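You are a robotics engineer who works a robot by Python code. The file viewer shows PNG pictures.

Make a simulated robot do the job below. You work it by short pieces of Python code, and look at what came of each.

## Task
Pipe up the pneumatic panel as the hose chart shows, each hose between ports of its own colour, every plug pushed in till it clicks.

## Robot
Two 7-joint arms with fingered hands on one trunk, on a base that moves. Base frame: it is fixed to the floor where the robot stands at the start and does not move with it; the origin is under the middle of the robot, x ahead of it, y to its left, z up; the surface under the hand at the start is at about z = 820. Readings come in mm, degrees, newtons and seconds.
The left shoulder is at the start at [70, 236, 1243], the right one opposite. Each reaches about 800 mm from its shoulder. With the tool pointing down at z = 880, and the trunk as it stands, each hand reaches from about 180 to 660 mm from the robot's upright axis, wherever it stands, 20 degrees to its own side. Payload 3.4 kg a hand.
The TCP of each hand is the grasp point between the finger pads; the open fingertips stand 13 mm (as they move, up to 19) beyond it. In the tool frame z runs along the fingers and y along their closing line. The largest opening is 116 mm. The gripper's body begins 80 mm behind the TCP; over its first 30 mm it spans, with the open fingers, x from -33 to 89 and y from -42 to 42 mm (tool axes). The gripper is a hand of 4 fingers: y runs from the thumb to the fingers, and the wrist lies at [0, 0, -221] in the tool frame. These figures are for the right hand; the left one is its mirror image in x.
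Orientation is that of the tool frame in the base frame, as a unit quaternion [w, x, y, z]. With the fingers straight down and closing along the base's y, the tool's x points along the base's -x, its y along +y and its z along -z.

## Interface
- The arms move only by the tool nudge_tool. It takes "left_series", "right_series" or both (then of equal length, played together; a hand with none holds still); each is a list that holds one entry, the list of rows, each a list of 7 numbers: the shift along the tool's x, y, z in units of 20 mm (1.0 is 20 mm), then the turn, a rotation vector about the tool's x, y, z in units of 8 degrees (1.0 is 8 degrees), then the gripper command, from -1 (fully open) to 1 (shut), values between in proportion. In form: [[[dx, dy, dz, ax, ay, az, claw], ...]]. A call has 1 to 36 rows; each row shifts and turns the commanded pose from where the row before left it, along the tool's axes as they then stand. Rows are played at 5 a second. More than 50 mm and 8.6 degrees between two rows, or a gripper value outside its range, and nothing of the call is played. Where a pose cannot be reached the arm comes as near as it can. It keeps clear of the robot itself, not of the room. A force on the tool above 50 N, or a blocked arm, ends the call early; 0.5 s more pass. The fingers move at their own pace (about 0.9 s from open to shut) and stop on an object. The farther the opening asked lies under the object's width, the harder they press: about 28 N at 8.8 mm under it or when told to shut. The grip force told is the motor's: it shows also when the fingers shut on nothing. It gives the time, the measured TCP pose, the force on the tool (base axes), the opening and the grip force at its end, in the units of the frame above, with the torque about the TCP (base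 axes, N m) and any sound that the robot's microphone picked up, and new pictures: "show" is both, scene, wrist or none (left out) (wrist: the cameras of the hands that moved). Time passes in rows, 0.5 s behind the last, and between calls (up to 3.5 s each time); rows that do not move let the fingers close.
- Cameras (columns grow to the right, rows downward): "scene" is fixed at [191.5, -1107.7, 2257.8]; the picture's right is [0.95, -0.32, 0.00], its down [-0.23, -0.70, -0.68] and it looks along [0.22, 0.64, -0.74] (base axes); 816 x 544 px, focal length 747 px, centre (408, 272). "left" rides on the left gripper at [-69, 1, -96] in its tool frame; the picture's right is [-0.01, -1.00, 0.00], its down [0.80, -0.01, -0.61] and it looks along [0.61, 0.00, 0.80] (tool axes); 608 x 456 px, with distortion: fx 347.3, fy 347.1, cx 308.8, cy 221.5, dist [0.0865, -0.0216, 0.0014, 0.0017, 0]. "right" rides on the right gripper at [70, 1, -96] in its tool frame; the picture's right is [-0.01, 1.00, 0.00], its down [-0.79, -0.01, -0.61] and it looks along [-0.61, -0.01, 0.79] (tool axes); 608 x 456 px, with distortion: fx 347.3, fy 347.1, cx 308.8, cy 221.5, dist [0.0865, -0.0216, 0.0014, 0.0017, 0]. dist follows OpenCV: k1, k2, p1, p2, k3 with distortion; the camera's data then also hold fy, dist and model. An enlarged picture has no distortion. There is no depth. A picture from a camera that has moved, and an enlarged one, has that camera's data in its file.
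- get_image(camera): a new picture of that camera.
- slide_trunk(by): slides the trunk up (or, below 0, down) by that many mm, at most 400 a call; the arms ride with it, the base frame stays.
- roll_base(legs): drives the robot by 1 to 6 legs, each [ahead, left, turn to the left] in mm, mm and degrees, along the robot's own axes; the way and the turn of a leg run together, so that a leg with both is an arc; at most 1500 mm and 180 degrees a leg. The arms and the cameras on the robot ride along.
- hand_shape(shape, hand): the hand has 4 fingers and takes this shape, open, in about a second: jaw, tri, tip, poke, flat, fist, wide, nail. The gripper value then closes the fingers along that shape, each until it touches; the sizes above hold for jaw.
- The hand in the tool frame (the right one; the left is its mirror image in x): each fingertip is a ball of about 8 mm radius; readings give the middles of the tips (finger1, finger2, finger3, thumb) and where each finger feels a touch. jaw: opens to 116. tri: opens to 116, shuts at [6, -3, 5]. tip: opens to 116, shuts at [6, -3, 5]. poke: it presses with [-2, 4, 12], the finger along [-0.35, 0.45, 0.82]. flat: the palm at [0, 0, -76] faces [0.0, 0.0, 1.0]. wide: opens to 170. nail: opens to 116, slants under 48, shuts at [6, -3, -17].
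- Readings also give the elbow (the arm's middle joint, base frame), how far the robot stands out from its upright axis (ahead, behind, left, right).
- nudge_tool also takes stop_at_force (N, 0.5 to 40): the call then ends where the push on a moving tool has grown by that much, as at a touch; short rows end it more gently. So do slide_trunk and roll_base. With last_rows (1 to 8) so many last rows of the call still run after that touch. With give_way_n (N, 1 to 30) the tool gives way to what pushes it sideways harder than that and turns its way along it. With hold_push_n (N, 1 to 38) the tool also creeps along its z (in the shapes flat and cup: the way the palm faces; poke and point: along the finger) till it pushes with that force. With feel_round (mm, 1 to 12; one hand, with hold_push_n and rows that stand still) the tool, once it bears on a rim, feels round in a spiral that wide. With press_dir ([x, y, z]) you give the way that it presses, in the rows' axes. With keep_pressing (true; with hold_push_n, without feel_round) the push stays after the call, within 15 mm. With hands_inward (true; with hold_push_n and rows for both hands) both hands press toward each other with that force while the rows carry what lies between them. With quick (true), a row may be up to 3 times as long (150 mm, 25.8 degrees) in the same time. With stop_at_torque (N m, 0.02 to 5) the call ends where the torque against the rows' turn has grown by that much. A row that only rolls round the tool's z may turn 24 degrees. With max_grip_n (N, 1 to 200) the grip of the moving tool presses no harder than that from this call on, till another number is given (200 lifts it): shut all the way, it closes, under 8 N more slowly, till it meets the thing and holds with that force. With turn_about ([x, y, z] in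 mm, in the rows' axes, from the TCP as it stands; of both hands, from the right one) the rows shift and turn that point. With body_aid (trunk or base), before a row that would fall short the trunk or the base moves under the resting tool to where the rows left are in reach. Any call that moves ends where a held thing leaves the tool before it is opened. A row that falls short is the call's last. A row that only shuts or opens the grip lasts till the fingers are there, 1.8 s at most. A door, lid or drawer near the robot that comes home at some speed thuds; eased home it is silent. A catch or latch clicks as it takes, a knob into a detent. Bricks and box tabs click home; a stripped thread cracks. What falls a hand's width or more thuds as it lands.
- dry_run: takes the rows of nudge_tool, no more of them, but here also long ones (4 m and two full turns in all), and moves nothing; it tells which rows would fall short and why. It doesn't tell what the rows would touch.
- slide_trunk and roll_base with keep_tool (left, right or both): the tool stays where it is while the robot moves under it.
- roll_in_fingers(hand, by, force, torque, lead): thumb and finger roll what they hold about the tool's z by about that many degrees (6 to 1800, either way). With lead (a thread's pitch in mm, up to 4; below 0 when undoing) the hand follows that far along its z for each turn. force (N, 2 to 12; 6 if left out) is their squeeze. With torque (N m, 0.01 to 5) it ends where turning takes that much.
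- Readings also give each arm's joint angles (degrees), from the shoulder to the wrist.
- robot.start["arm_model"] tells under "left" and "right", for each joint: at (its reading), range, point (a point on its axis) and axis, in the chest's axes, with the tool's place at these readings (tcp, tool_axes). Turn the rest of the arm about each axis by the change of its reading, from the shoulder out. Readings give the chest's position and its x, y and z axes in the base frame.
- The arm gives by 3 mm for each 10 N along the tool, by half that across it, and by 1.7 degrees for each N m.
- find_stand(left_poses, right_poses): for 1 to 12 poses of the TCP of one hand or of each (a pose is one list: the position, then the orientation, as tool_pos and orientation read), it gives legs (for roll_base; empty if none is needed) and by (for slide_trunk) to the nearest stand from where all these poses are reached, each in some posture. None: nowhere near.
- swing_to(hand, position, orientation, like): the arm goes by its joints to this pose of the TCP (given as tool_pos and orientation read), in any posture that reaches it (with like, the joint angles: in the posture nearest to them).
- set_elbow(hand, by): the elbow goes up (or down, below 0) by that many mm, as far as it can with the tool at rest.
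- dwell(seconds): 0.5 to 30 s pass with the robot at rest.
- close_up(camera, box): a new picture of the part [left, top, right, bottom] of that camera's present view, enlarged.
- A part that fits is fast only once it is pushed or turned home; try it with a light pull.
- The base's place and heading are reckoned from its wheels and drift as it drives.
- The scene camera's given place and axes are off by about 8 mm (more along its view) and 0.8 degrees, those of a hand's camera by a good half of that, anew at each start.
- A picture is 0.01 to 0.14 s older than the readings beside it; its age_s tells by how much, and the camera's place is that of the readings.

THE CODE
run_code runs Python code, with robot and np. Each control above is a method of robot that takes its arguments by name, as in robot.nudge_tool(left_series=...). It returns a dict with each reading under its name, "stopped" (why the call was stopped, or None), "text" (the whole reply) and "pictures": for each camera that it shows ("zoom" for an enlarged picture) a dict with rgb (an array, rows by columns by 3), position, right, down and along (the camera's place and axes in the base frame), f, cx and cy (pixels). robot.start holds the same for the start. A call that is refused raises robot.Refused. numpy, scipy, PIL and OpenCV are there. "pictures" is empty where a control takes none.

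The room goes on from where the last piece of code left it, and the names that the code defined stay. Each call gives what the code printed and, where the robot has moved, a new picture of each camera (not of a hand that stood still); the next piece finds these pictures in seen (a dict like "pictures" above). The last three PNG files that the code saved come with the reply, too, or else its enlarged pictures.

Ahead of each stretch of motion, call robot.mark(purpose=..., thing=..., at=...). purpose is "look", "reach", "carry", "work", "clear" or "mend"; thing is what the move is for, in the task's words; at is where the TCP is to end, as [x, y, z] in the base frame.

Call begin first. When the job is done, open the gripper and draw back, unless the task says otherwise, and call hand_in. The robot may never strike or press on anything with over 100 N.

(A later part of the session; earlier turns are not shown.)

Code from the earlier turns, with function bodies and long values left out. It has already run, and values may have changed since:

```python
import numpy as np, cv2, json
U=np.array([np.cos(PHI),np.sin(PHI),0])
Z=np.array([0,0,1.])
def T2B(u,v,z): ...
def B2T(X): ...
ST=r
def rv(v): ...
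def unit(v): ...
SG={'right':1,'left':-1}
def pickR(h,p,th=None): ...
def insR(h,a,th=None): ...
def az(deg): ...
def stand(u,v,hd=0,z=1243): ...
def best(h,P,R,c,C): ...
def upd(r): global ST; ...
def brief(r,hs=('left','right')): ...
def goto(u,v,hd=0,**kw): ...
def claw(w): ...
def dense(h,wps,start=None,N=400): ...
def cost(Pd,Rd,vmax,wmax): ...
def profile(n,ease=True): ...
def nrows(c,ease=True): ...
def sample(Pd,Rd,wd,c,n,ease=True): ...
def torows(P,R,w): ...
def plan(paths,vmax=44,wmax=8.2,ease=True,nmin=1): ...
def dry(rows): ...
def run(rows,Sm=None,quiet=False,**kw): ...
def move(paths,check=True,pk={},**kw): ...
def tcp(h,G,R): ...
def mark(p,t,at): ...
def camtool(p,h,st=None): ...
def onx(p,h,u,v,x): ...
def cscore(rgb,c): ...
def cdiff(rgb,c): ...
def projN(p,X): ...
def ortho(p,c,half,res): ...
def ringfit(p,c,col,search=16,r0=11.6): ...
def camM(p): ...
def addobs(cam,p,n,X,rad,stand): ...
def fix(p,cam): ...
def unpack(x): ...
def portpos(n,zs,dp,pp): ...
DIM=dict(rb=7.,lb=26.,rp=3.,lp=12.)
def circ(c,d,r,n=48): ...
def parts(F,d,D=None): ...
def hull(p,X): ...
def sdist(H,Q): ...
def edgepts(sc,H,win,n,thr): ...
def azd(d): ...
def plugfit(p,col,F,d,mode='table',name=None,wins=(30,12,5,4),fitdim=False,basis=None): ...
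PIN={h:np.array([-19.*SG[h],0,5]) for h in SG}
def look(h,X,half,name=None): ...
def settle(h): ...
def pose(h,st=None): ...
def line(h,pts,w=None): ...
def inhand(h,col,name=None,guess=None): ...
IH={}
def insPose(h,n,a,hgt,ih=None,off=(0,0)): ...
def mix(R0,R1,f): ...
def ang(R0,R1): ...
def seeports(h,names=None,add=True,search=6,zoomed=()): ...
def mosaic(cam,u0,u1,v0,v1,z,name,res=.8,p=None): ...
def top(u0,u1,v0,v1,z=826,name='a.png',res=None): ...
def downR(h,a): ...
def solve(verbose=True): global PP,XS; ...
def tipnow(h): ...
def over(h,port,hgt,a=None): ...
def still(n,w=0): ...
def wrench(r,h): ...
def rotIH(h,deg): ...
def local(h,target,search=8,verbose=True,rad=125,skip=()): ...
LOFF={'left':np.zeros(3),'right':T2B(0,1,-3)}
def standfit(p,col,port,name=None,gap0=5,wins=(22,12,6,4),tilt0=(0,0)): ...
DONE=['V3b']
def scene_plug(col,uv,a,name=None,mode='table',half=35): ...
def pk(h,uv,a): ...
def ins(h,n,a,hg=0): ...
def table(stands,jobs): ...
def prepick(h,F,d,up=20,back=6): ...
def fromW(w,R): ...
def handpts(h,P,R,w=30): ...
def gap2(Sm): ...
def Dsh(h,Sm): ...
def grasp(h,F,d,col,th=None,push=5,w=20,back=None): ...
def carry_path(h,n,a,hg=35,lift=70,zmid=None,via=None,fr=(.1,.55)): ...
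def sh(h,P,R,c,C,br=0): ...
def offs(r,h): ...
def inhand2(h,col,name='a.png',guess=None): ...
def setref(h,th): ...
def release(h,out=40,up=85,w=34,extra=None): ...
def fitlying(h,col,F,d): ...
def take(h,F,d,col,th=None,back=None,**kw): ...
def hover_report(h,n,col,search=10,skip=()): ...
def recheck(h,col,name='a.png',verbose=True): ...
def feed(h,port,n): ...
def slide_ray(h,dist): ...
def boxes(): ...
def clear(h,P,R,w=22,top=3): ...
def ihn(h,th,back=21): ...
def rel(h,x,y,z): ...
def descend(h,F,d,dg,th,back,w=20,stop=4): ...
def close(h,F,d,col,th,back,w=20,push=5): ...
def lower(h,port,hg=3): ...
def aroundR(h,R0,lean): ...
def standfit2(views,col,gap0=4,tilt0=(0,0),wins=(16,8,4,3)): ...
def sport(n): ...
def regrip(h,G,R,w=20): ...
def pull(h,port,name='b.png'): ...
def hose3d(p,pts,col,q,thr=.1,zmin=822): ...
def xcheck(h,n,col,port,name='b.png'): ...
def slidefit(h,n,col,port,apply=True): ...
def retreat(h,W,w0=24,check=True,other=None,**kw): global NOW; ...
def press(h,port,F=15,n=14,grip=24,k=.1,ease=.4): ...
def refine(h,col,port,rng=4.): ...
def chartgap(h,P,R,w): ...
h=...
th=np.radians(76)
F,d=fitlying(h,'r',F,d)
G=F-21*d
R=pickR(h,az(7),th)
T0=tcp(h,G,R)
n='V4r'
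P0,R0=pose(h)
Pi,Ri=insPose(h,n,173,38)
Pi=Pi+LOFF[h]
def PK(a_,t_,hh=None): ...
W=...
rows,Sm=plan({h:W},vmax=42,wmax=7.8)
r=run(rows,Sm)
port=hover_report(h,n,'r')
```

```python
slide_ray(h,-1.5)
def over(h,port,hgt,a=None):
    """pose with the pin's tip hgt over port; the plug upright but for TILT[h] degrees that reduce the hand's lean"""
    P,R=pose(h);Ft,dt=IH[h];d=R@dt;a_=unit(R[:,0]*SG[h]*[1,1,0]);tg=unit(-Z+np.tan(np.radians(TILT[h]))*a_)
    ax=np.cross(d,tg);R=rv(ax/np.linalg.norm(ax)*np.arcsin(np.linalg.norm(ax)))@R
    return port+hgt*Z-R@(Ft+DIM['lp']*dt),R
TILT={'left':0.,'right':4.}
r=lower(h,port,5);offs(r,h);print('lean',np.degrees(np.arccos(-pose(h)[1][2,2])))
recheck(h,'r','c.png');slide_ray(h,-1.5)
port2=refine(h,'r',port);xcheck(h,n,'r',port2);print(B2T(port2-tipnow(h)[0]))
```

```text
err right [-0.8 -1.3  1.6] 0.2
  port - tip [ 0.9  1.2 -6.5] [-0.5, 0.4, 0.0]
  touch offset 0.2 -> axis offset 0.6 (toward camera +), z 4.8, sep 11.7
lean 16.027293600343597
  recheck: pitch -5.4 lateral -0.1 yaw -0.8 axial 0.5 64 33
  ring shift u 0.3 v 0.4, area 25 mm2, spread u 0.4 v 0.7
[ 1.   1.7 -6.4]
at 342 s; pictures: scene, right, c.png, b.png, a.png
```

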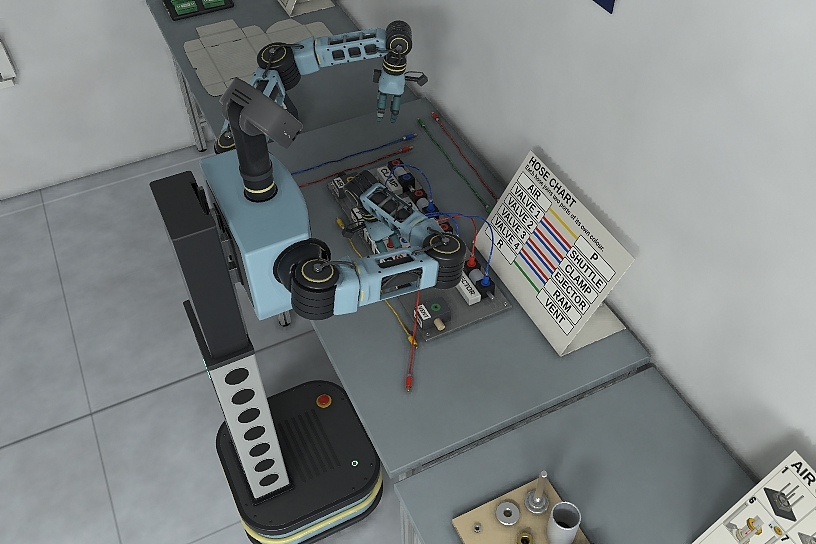

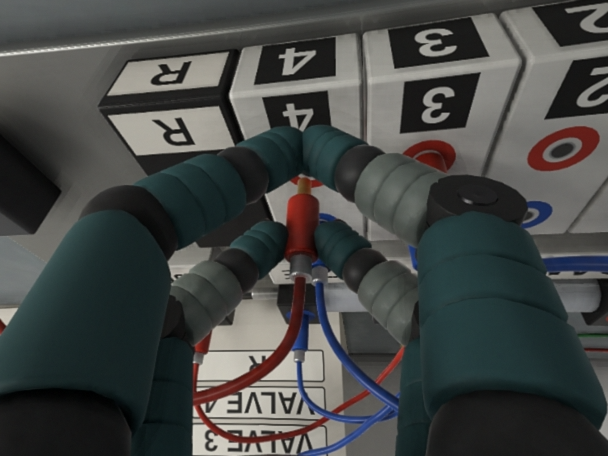

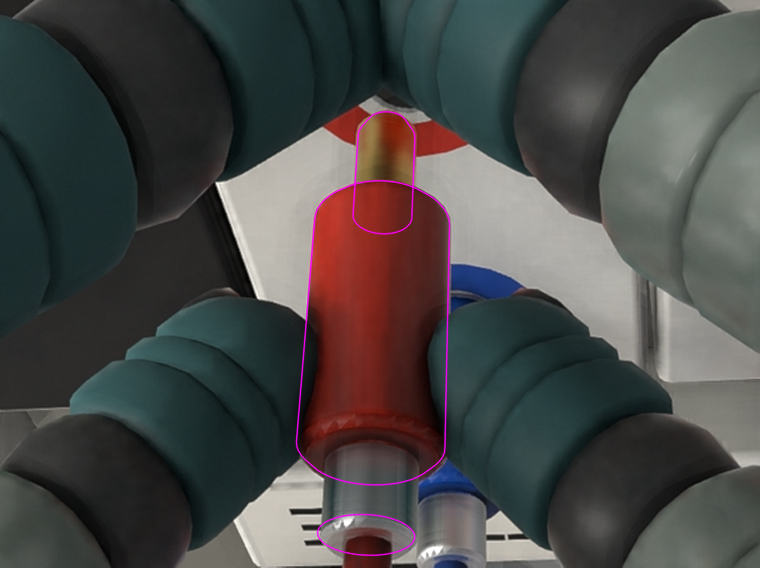

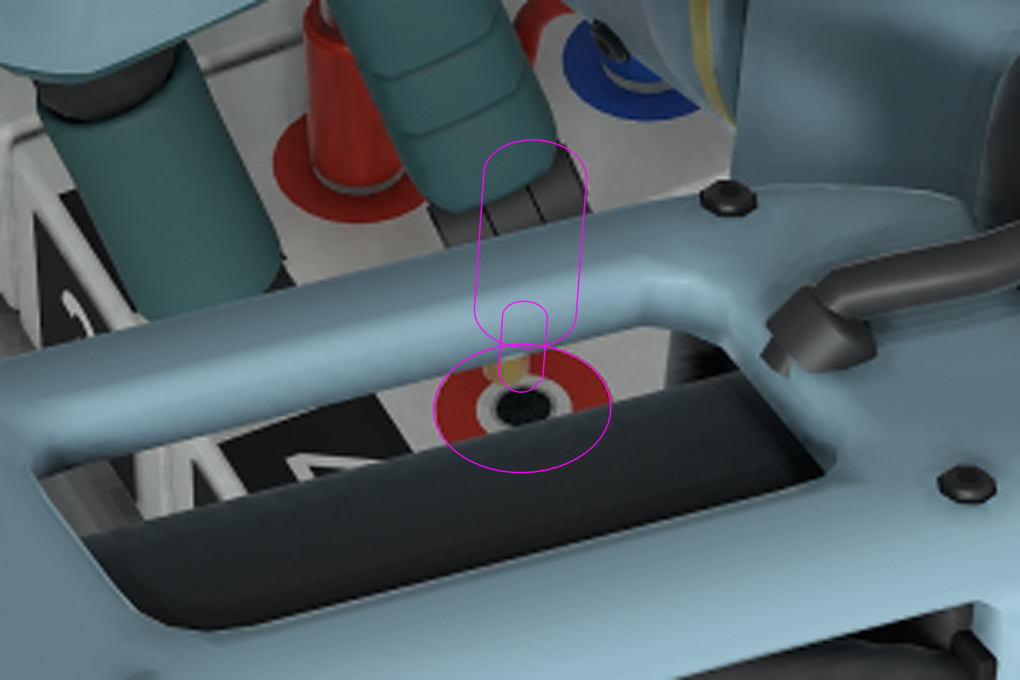

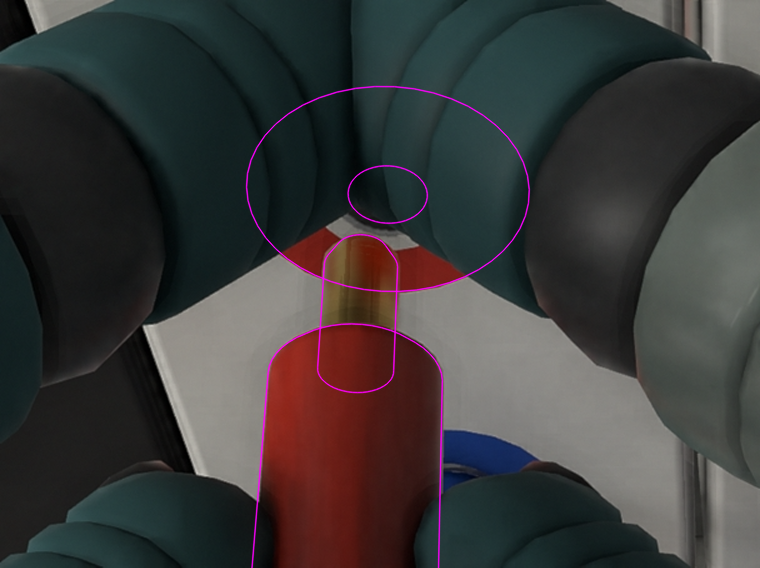

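```python
slide_ray(h,-2.7);port=port2
def feed(h,port,n,grip=20,last=-7.5):
    mark('work','hose plug into port '+n,over(h,port,-12)[0])
    h0=(tipnow(h)[0]-port)[2];P0,R0=pose(h);P1,R1=over(h,port,h0)
    ks=[k for k in(30,25,20,15,11,7.5,5,3,1,-1,-3,-5,-6.5,-7.5) if last<=k<h0-2]
    pts=[]
    for i,k in enumerate(ks):
        f=min(1,(i+1)/3) if h0>15 else 1;P,R=over(h,port,k);pts.append((P+(1-f)*(P0-P1),mix(R0,R,f),0))
    rows,Sm=line(h,pts)
    r=run(rows,stop_at_force=5,max_grip_n=grip);offs(r,h)
    e=tipnow(h)[0]-port;print('  tip - port',B2T(e));look(h,port+15*Z,26,'a.png');return r,e[2]
r,dep=feed(h,port,n,grip=13,last=-6.5);xcheck(h,n,'r',port)
```

```text
t 344.6 stopped: stopped in row 7 (right hand): the force on the tool changed by as much as was asked; the commanded pose now lies on the row's line, as far along as the tool got
  right T [582.3  84.9 889.8] F [-0.8, -1.7, 2.0] M [-0.04, -0.04, 0.02] w 0.8 g 12.8 q [80.1, 7.0, -96.5, 109.5, 63.9, -94.0, 21.2]
  * right_touch : [None, [-18.9, 6.5, 2.8], [-19.0, -6.2, 4.9], None]
  * right joints allow a turn about the tool's z of : [170.0, -200.0]
  * stopped in row 7 (right hand) : the force on the tool changed by as much as was asked; the commanded pose now lies on the row's line, as far along as the tool got
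  touch offset 0.1 -> axis offset 0.1 (toward camera +), z 3.9, sep 11.8
  tip - port [ 0.7  2.3 -5.2]
at 345 s; pictures: scene, right, b.png, a.png
```

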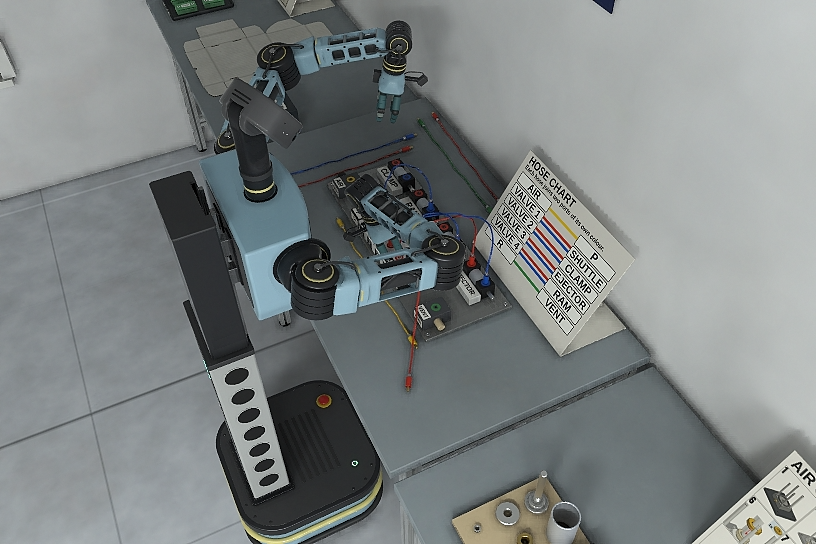

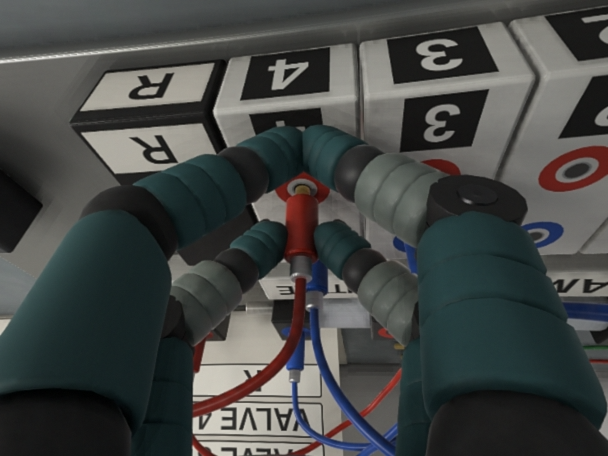

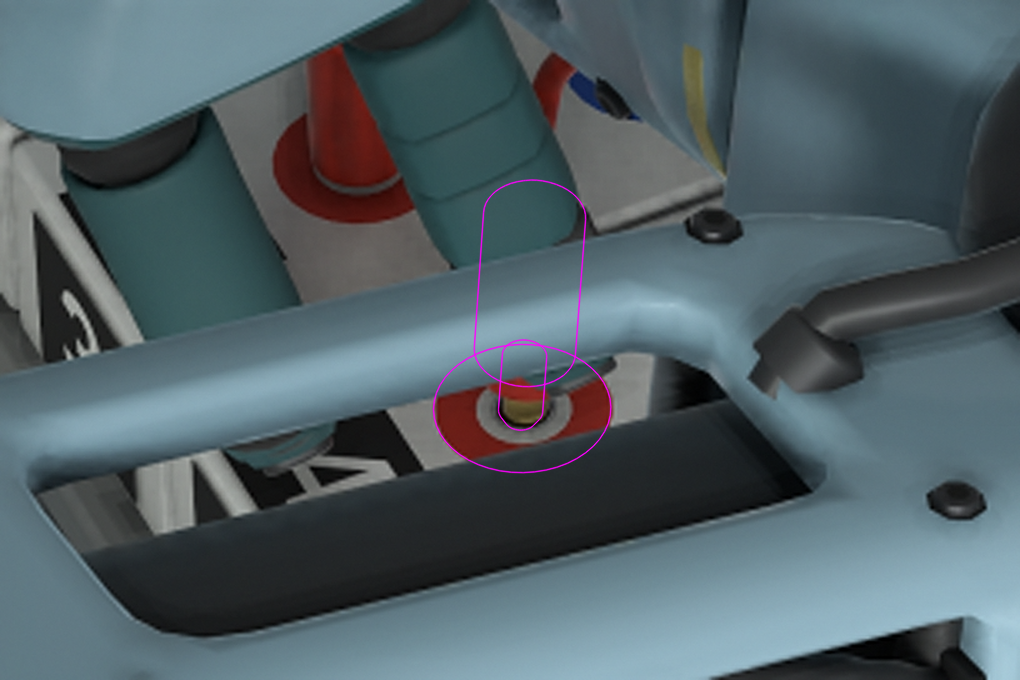

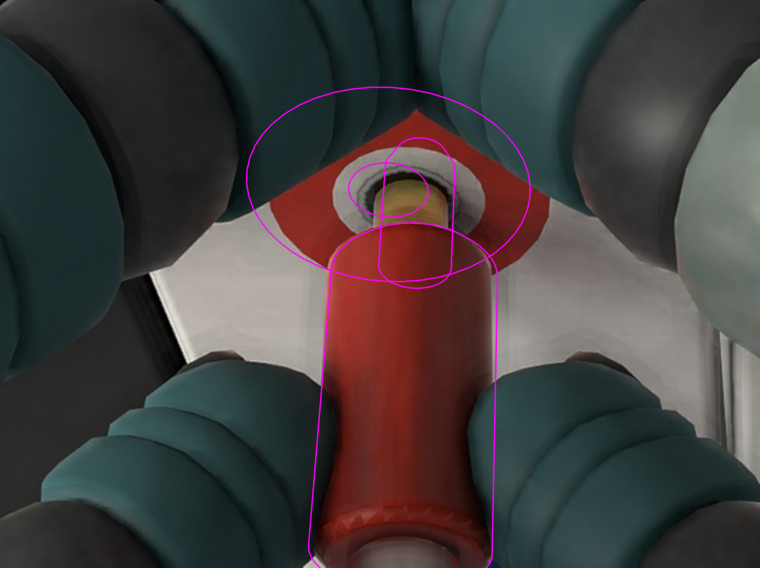

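```python
def upright(h,lean,shift=0.,dz=0.,n=3,grip=11):
    P0,R0=pose(h);a_=unit(R0[:,0]*SG[h]*[1,1,0]);G0=P0+R0@PIN[h];l0=np.degrees(np.arccos(-R0[2,2]))
    Fl=np.array(ST[h+'_ft_force'])*[1,1,0];side=np.cross(Z,a_);e=side*np.clip((Fl@side)*.4,-1.2,1.2)
    pts=[]
    for i in range(1,n+1):
        f=i/n;R=rv(np.cross(Z,a_)*np.radians(lean-l0)*f)@R0;pts.append((tcp(h,G0+f*(shift*a_+e+dz*Z),R),R,0))
    rows,Sm=line(h,pts);r=run(rows,max_grip_n=grip);offs(r,h);print('lean',np.degrees(np.arccos(-pose(h)[1][2,2])));return r
r=upright(h,7,shift=1.5,dz=-.7)
q=look(h,port+15*Z,26,'a.png');qs=look('scene',PP[n]+10*Z,26,'b.png')
```

```text
t 345.8 stopped: None
  right T [583.7  86.2 892.9] F [1.0, -0.3, 1.1] M [-0.03, -0.06, 0.03] w 0.2 g 11.2 q [78.5, 8.9, -92.4, 105.7, 71.4, -92.9, 14.7]
  * right_touch : [None, [-18.5, 7.5, 5.8], [-20.0, -5.9, 5.1], None]
  * right joints allow a turn about the tool's z of : [170.0, -190.0]
  touch offset -0.2 -> axis offset -0.6 (toward camera +), z 5.4, sep 11.5
lean 7.2829938593283545
at 346 s; pictures: scene, right, a.png, b.png
```

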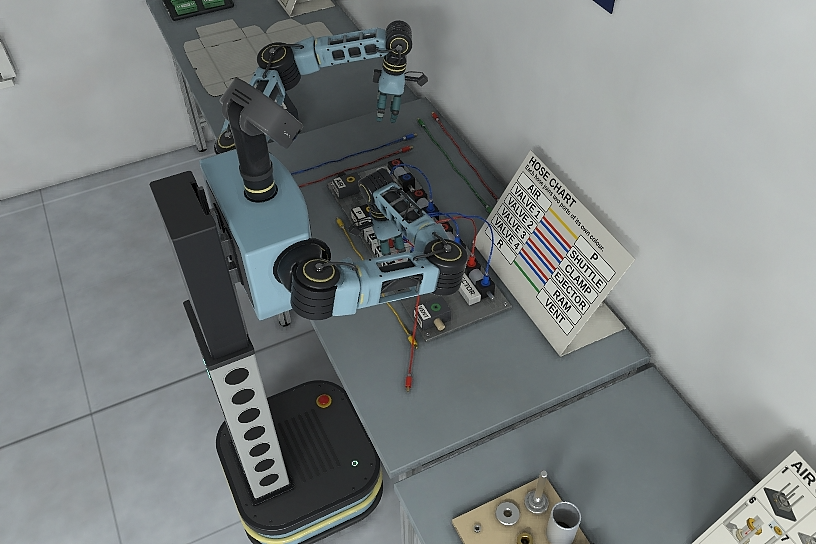

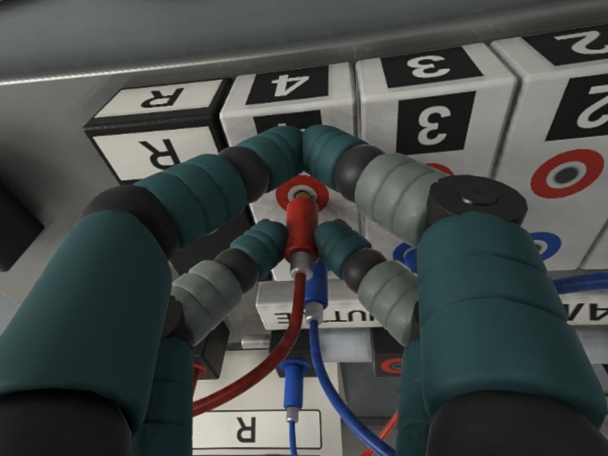

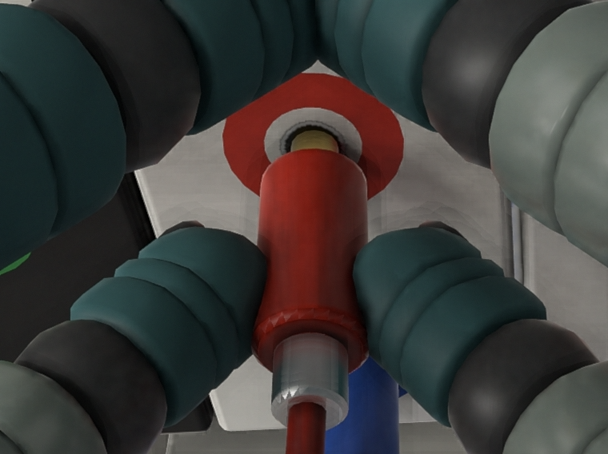

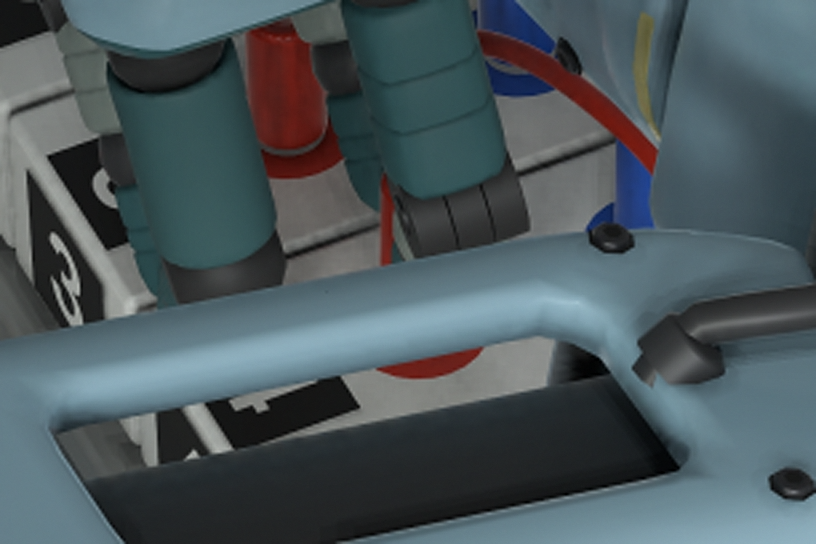

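```python
P,R=pose(h);IH[h]=(R.T@(port+6.5*Z-P),R.T@(-Z));TILT[h]=0.
r=run({h:[[*map(float,R.T@(.7*U)/20),0,0,0,1.]]+still(1)},max_grip_n=22,quiet=True);offs(r,h)
r=press(h,port,F=17,grip=26)
```

```text
touch offset -0.2 -> axis offset -0.5 (toward camera +), z 3.7, sep 10.9
t 349.5 stopped: None
  right T [582.6  85.1 888.5] F [-1.3, -1.4, 16.5] M [-0.01, -0.32, -0.04] w 1.0 g 25.8 q [78.2, 8.8, -93.0, 105.4, 70.3, -92.4, 14.7]
  * left_mean force : [0.01, 0.01, -0.04]
  * right_mean force : [-0.32, -1.7, 14.15]
  * right_touch : [None, [-17.9, 6.9, 3.9], [-19.8, -5.8, 4.2], None]
  * right joints allow a turn about the tool's z of : [170.0, -190.0]
  touch offset 0.1 -> axis offset 0.4 (toward camera +), z 4.0, sep 10.5
  tip - port [ 1.8 -0.8 -8.3]
at 350 s; pictures: scene, right, a.png
```

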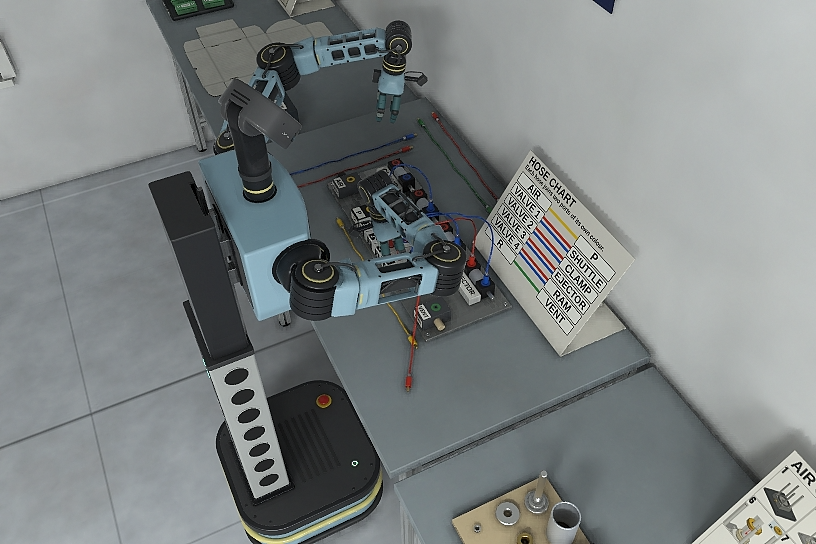

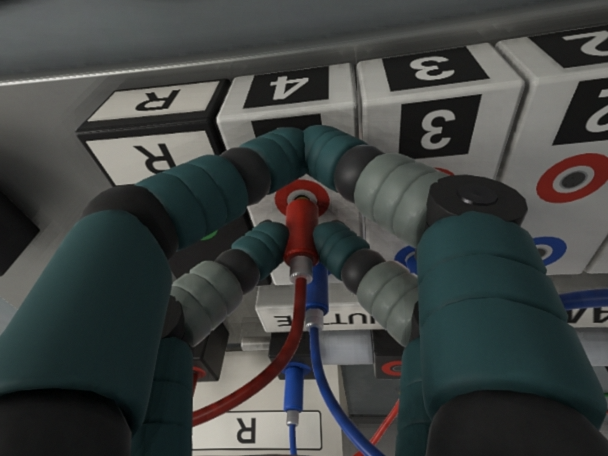

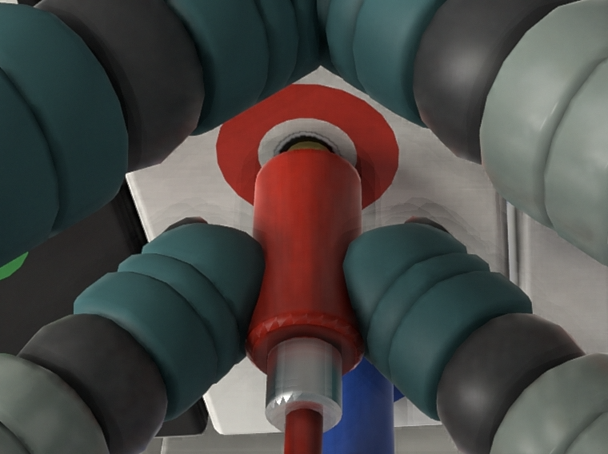

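```python
r=press(h,port,F=21,n=12,grip=30)
```

```text
t 352.1 stopped: None
  right T [582.9  84.8 883.6] F [-1.3, -1.9, 21.4] M [0.03, -0.43, -0.07] w 1.0 g 27.7 q [77.7, 8.8, -93.4, 105.1, 69.8, -92.1, 14.7]
  * left_mean force : [0.16, -0.08, 0.03]
  * right_mean force : [-0.82, -2.03, 17.56]
  * right_touch : [None, [-19.2, 6.7, 3.3], [-19.1, -5.9, 3.8], None]
  * right joints allow a turn about the tool's z of : [170.0, -190.0]
  * heard : snap
  touch offset -0.1 -> axis offset -0.3 (toward camera +), z 3.5, sep 11.3
  tip - port [  0.1  -0.5 -14. ]
at 352 s; pictures: scene, right, a.png
```

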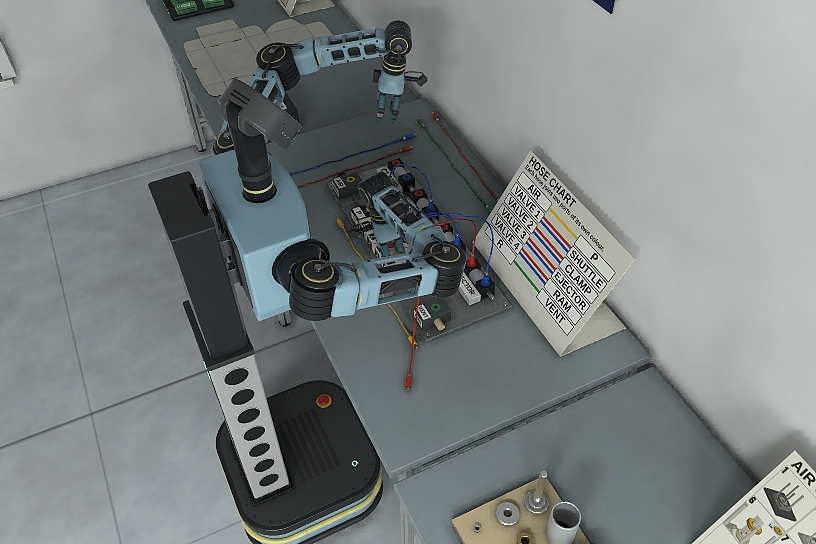

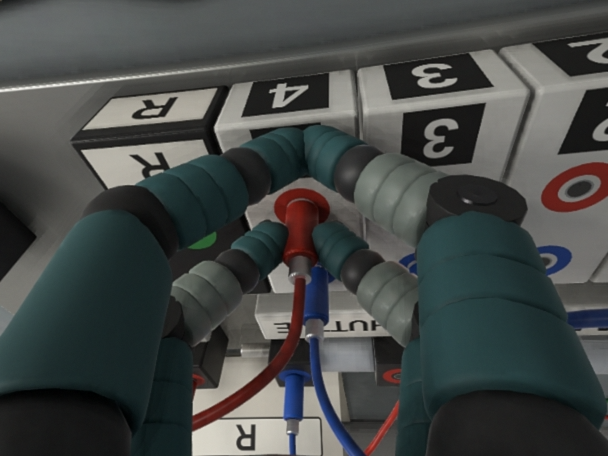

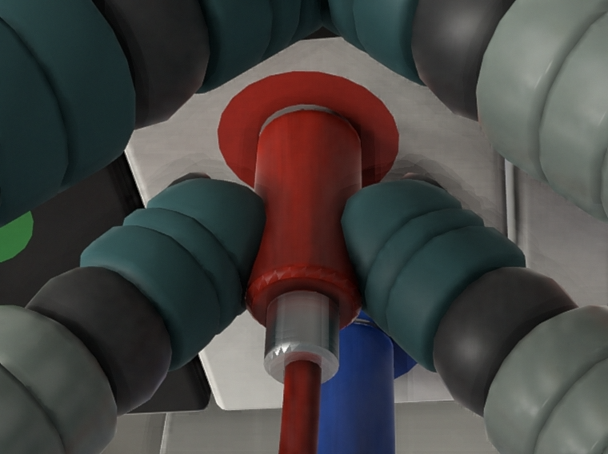

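```python
r=press(h,port,F=21,n=5,grip=30,k=0)
r=pull(h,port)
```

```text
t 353.3 stopped: None
  right T [582.6  84.5 883.5] F [0.3, 0.3, 22.4] M [0.03, -0.45, 0.04] w 1.0 g 27.6 q [77.7, 9.0, -93.4, 105.5, 69.7, -92.0, 14.7]
  * left_mean force : [0.0, 0.13, 0.36]
  * right_mean force : [-0.73, -0.35, 20.93]
  * right_touch : [None, [-19.5, 6.3, 4.0], [-18.9, -5.9, 4.3], None]
  * right joints allow a turn about the tool's z of : [170.0, -190.0]
  touch offset -0.2 -> axis offset -0.4 (toward camera +), z 4.2, sep 11.3
  tip - port [  0.   -1.6 -13.6]
  pull: [0.35, 0.44, 0.04] [1.3, 0.9, -2.0] None tip - port [-1.3 -2.1 -8.8]
at 355 s; pictures: scene, right, a.png, b.png
```

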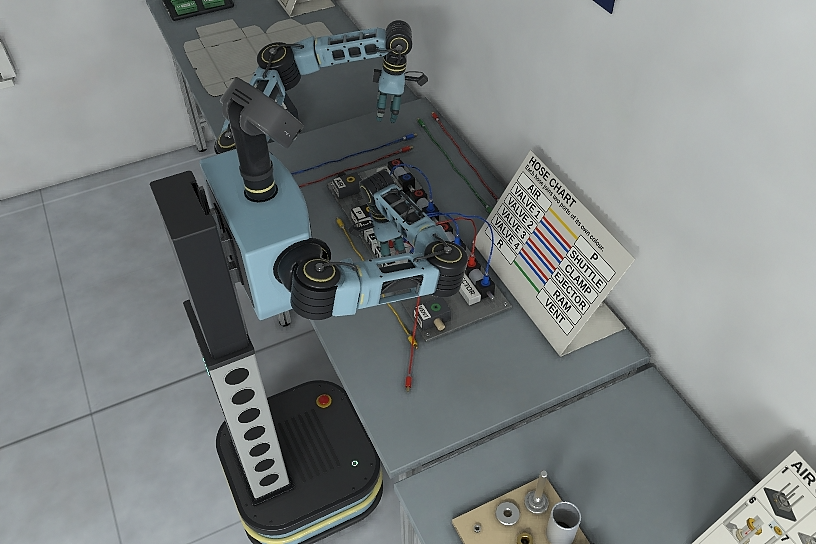

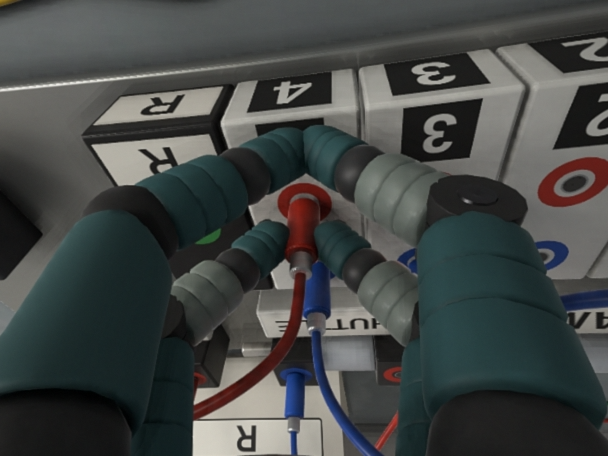

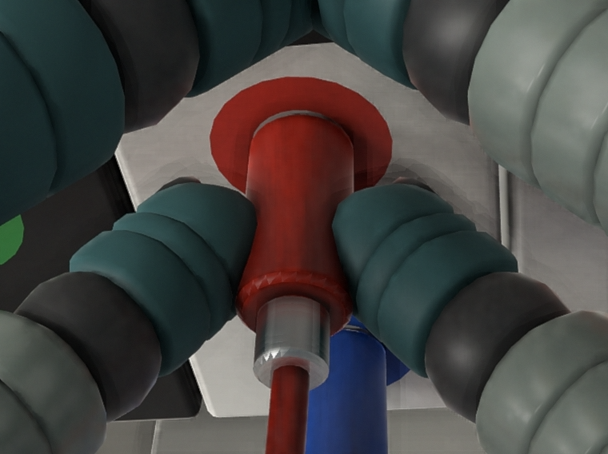

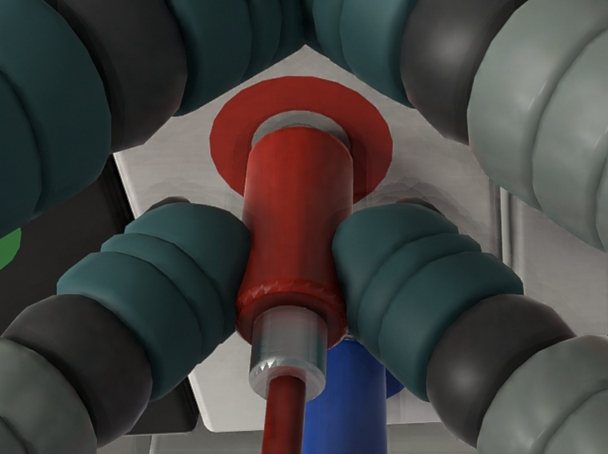

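```python
r=run({h:still(1)},max_grip_n=30,quiet=True)
r=press(h,port,F=26,n=12,grip=40,k=0);print(r[h+'_fingertips'])
```

```text
t 358.1 stopped: None
  right T [581.7  86.1 883.2] F [-0.9, -1.7, 25.8] M [0.02, -0.51, -0.03] w 2.1 g 27.7 q [77.3, 8.7, -93.3, 105.2, 69.3, -92.2, 14.8]
  * left_mean force : [-0.08, 0.09, 0.04]
  * right_mean force : [-0.47, -1.51, 21.82]
  * right_touch : [None, [-19.0, 5.9, 3.1], [-19.3, -7.0, 4.6], None]
  * right joints allow a turn about the tool's z of : [170.0, -190.0]
  touch offset -0.1 -> axis offset -0.4 (toward camera +), z 3.8, sep 10.4
  tip - port [  0.1   0.3 -14.3]
[[18.7, 6.8, 3.5], [-18.9, 9.9, 3.3], [-18.9, -10.9, 4.4], [18.9, -1.4, 2.9]]
at 358 s; pictures: scene, right, a.png
```

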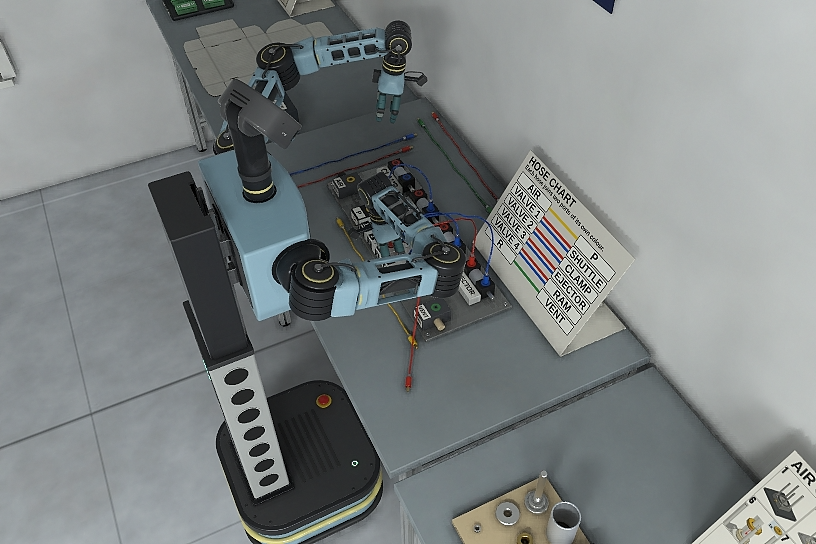

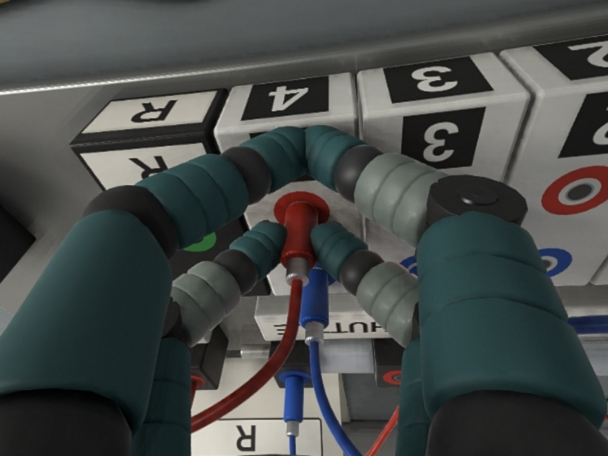

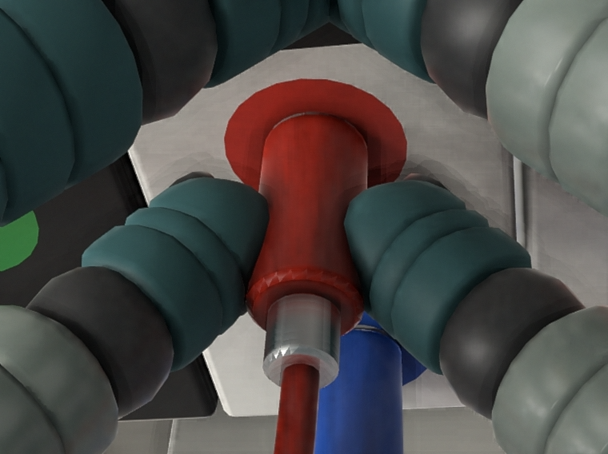

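```python
r=pull(h,port,'a.png')
for n_,c_ in(('V3r','r'),('V3b','b'),('V1b','b'),('RAMb','b'),('EJb','b'),('EJr','r'),('SHb','b')):
    qq=look('scene',PP[n_]+14*Z,30)
    try: print(n_,end='');standfit2([(qq,sport(n_),'/tmp/x_%s.jpg'%n_)],c_,gap0=1)
    except Exception as e: print(e)
```

```text
pull: [-0.57, -0.52, 1.52] [-0.4, 0.0, -2.5] None tip - port [-1.7 -1.4 -9.4]
V3r  stands: gap 9.9 lean u -10.8 v -24.5 deg [ 0.2 -0.1] [59]
V3b  stands: gap -0.3 lean u 0.1 v 11.9 deg [ 1.4 -0. ] [29]
V1b  stands: gap 0.0 lean u 0.0 v 0.0 deg [0. 0.] [0]
RAMb  stands: gap 0.8 lean u 0.5 v 0.4 deg [ 0.6 -0.1] [99]
EJb  stands: gap 0.7 lean u -0.2 v 0.5 deg [ 0.3 -0.1] [90]
EJr  stands: gap 0.3 lean u 1.6 v 1.9 deg [ 0.4 -0.2] [89]
SHb  stands: gap 10.1 lean u -7.8 v -13.2 deg [ 0.4 -0. ] [82]
at 360 s; pictures: scene, right, a.png
```

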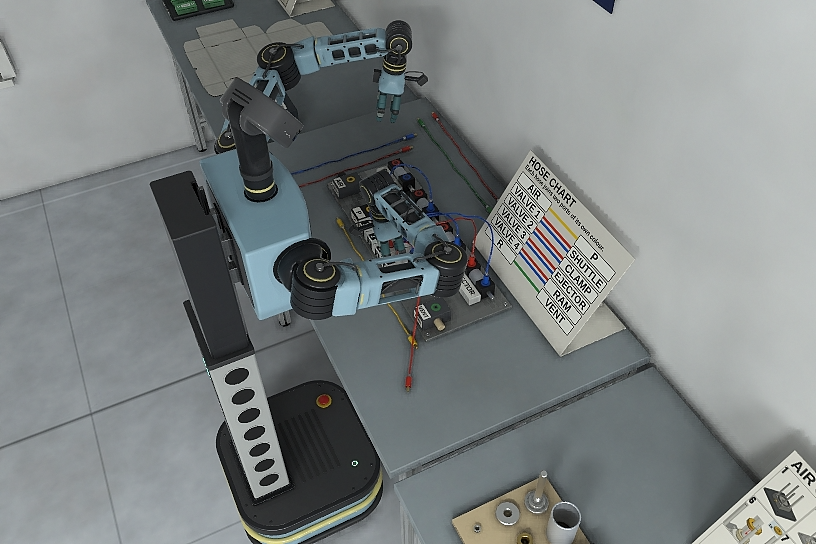

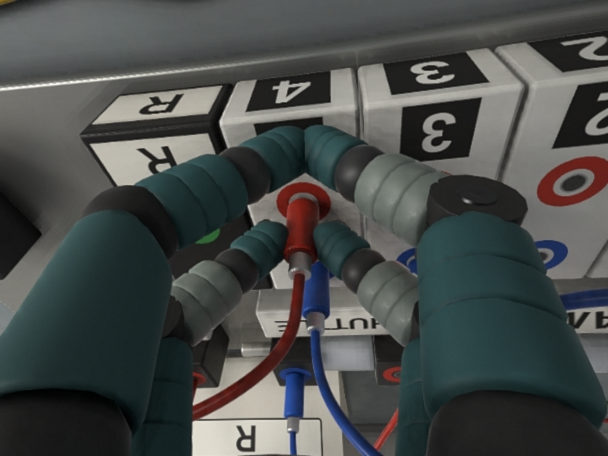

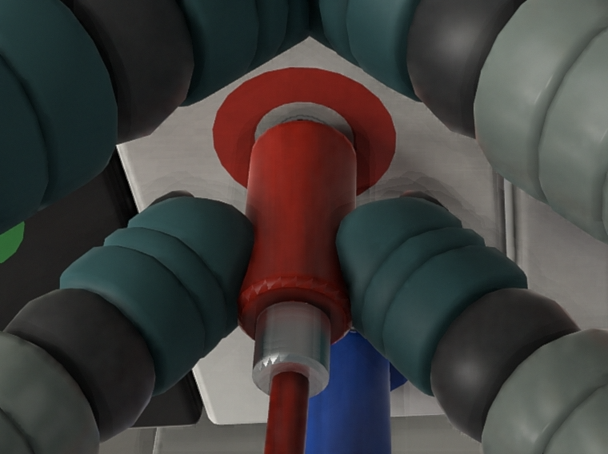

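```python
h='right';n='V4r';P,R=pose(h);pd=[float(x) for x in R.T@Z]
mark('work','red hose plug at VALVE 4, light pull',P+2*Z)
r=run({h:still(8)},hold_push_n=5,press_dir=pd,max_grip_n=20,quiet=True)
e=tipnow(h)[0]-port;print('  pull:',r[h+'_mean force'],r[h+'_ft_force'],r[h+'_torque'],r.get('heard'),r['stopped'],'tip - port',B2T(e));offs(r,h);q=look(h,port+15*Z,26,'a.png')
```

```text
pull: [0.17, -0.34, -3.91] [0.2, -0.6, -4.5] [0.04, 0.07, 0.01] None None tip - port [-1.8 -1.2 -9.2]
  touch offset -0.1 -> axis offset -0.4 (toward camera +), z 3.7, sep 10.7
at 362 s; pictures: scene, a.png
```

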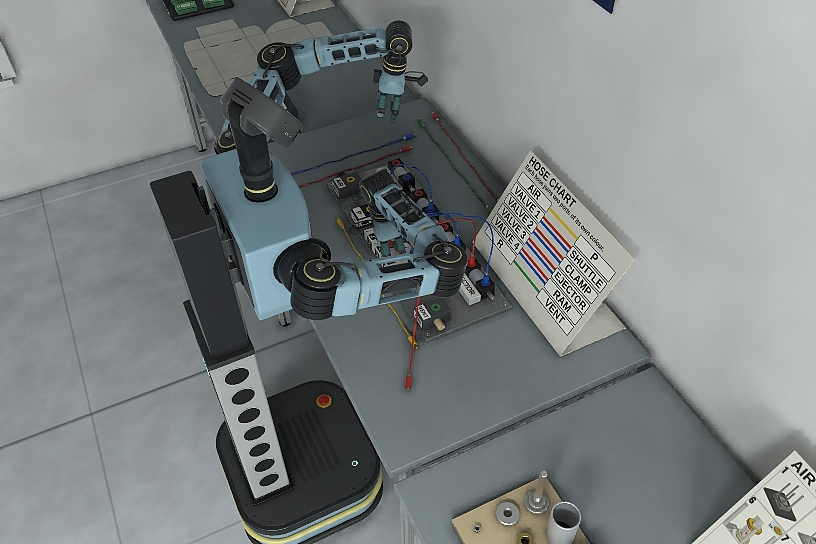

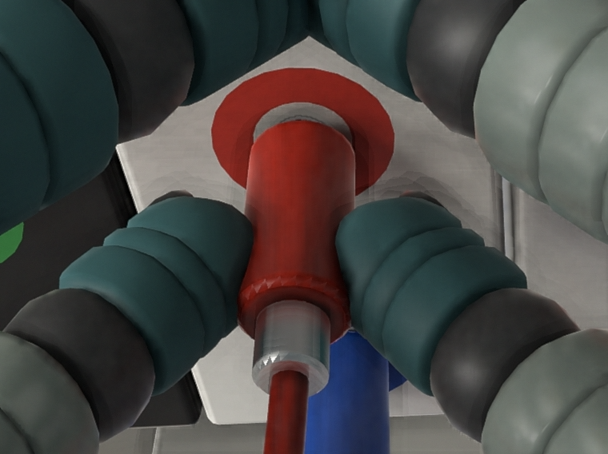

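```python
DONE.append(n)
P,R=pose(h);Re=insR(h,az(110),np.radians(86));Pe=T2B(640,-400,1070)
rows,Sm=retreat(h,[(T2B(562,72,1020),mix(R,Re,.08),32),(T2B(590,-120,1065),mix(R,Re,.5),30),(Pe,Re,28)])
if dry(rows):
    mark('clear','red hose plug at VALVE 4',Pe);r=run(rows,Sm)
q=look('scene',(PP['V4r']+PP['V3b'])/2+12*Z,55,'a.png')
for n_,c_ in(('V4r','r'),('V4b','b'),('V3r','r'),('V3b','b'),('V1b','b'),('SHb','b')):
    qq=look('scene',PP[n_]+14*Z,30)
    try: print(n_,end='');standfit2([(qq,sport(n_),'/tmp/x_%s.jpg'%n_)],c_,gap0=1.5)
    except Exception as e: print(e)
q=top(330,800,-430,200,826,'b.png')
```

```text
right D 310 404 clear [(78, 'plugV4r'), (112, 'plugV4r')]
gap 230
17 rows; every row is in reach
t 367.1 stopped: None
  right T [ 637.9 -403.2 1071.1] F [0.1, -0.8, 0.1] M [-0.01, 0.02, 0.02] w 29.1 g 0.1 q [97.3, 83.9, -77.5, 103.7, 91.2, -108.6, -0.1]
  * right joints allow a turn about the tool's z of : [170.0, -170.0]
  err right [-1.3 -3.   1.8] 0.5
V4r  stands: gap 2.4 lean u 0.7 v -0.1 deg [0.1 0. ] [98]
V4b  stands: gap 0.6 lean u -0.4 v -1.6 deg [ 0.4 -0.1] [78]
V3r  stands: gap 0.9 lean u -0.5 v 0.3 deg [0.3 0. ] [94]
V3b  stands: gap 1.9 lean u -3.0 v -2.0 deg [ 0.6 -0. ] [85]
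V1b  stands: gap 1.1 lean u -1.8 v -2.2 deg [ 0.5 -0. ] [95]
SHb  stands: gap -0.4 lean u -0.4 v 0.2 deg [ 0.8 -0. ] [73]
at 367 s; pictures: scene, right, a.png, b.png
```

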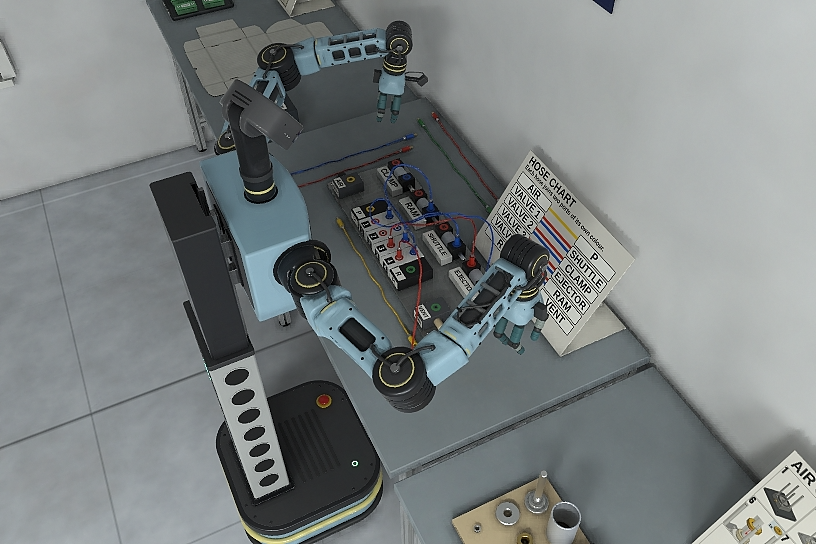

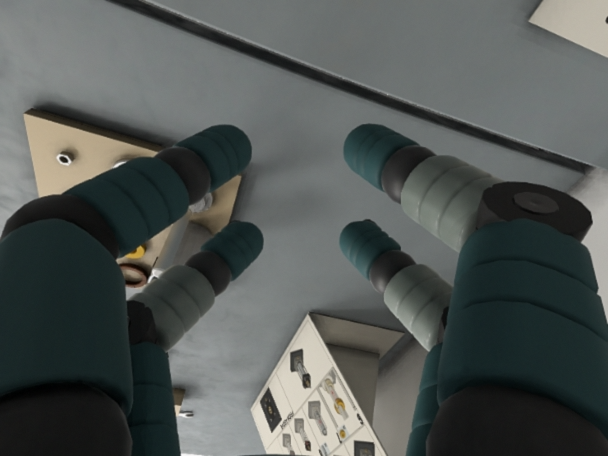

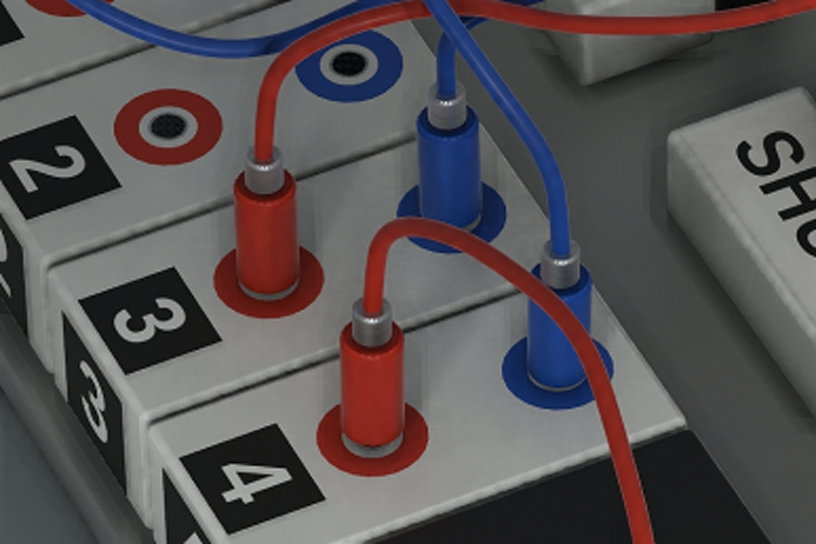

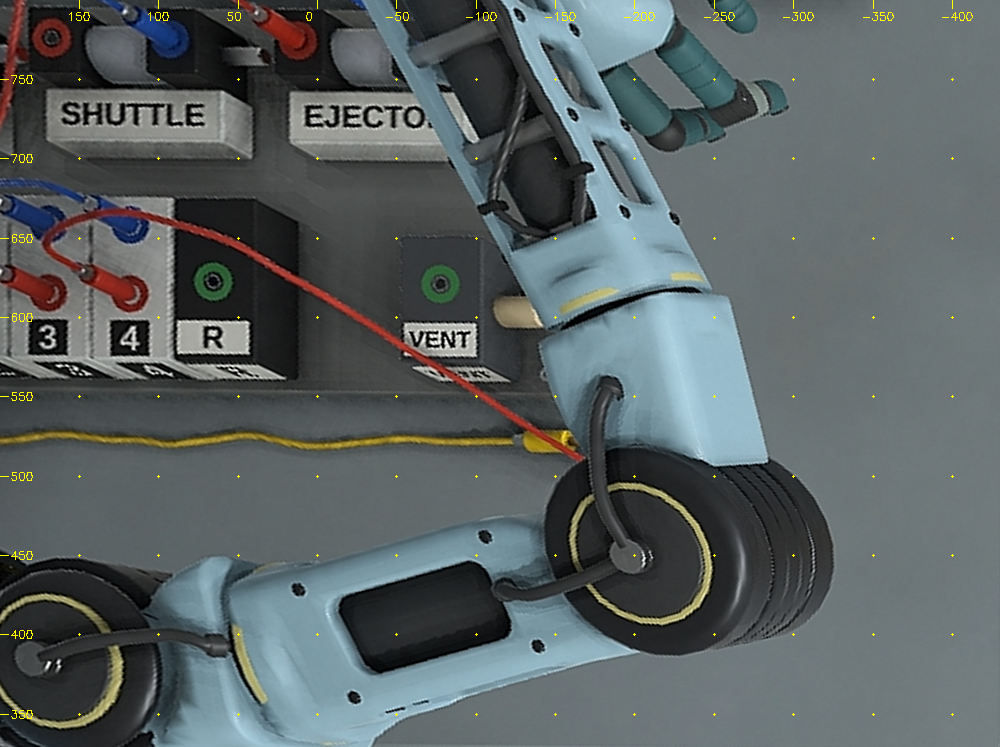

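```python
h='left';F=T2B(455,-258,826.5);d=az(-120);dg=az(-105);th=np.radians(75)
Rp=pickR(h,dg,th);Pp=tcp(h,F-20*d-6*dg+24*Z,Rp)
W=[(T2B(600,180,1075),PK(-70,12),30),(T2B(490,-70,1000),PK(-98,40),28),(T2B(470,-200,912),PK(-104,65),27),(Pp,Rp,26)]
rows,Sm=plan({h:W});NOW={k:pose(k) for k in SG}
print(Dsh(h,Sm),sorted([clear(h,p_,r_,30,1)[0][:2] for p_,r_ in zip(*Sm[h][:2])])[:2],min(gap2(Sm)));G=F-20*d;print(clear(h,tcp(h,G,Rp),Rp))
if dry(rows) and min(gap2(Sm))>60:
    mark('reach','red hose plug (other end)',Pp);r=run(rows,Sm);F,d=fitlying(h,'r',F,d)
    q=look('scene',T2B(520,-60,880),150,'b.png');print(B2T(np.array(ST['left_elbow'])))
```

```text
[486, 467, 433, 402, 374, 349, 327, 310, 296, 285, 277, 275, 280, 294, 311, 335, 366, 404, 437, 456] [(21, 'VENT'), (33, 'VENT')] 224
[(13, 'VENT', 51), (16, 'valves', 52), (28, 'plate', 47)]
19 rows; every row is in reach
t 371.6 stopped: None
  left T [ 468.  -238.1  870.4] F [0.5, 0.2, 0.1] M [-0.01, -0.03, -0.04] w 26.5 g 0.1 q [44.2, 4.2, -92.1, 87.6, -73.2, 19.9, -156.0]
  * left joints allow a turn about the tool's z of : [20.0, -360.0]
  err left [ 1.5 -4.6 -1. ] 0.3
  table [ 457.4 -261.3  826.5] -120.5 (100, 32)
  free5 [ 457.  -262.9  824.4] -120.7 pitch 1.3 (99, 34)
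  free  [ 457.  -262.7  824.5] -120.5 (99, 32)
[483.  267.1 981.5]
at 372 s; pictures: scene, left, a.png, b.png
```

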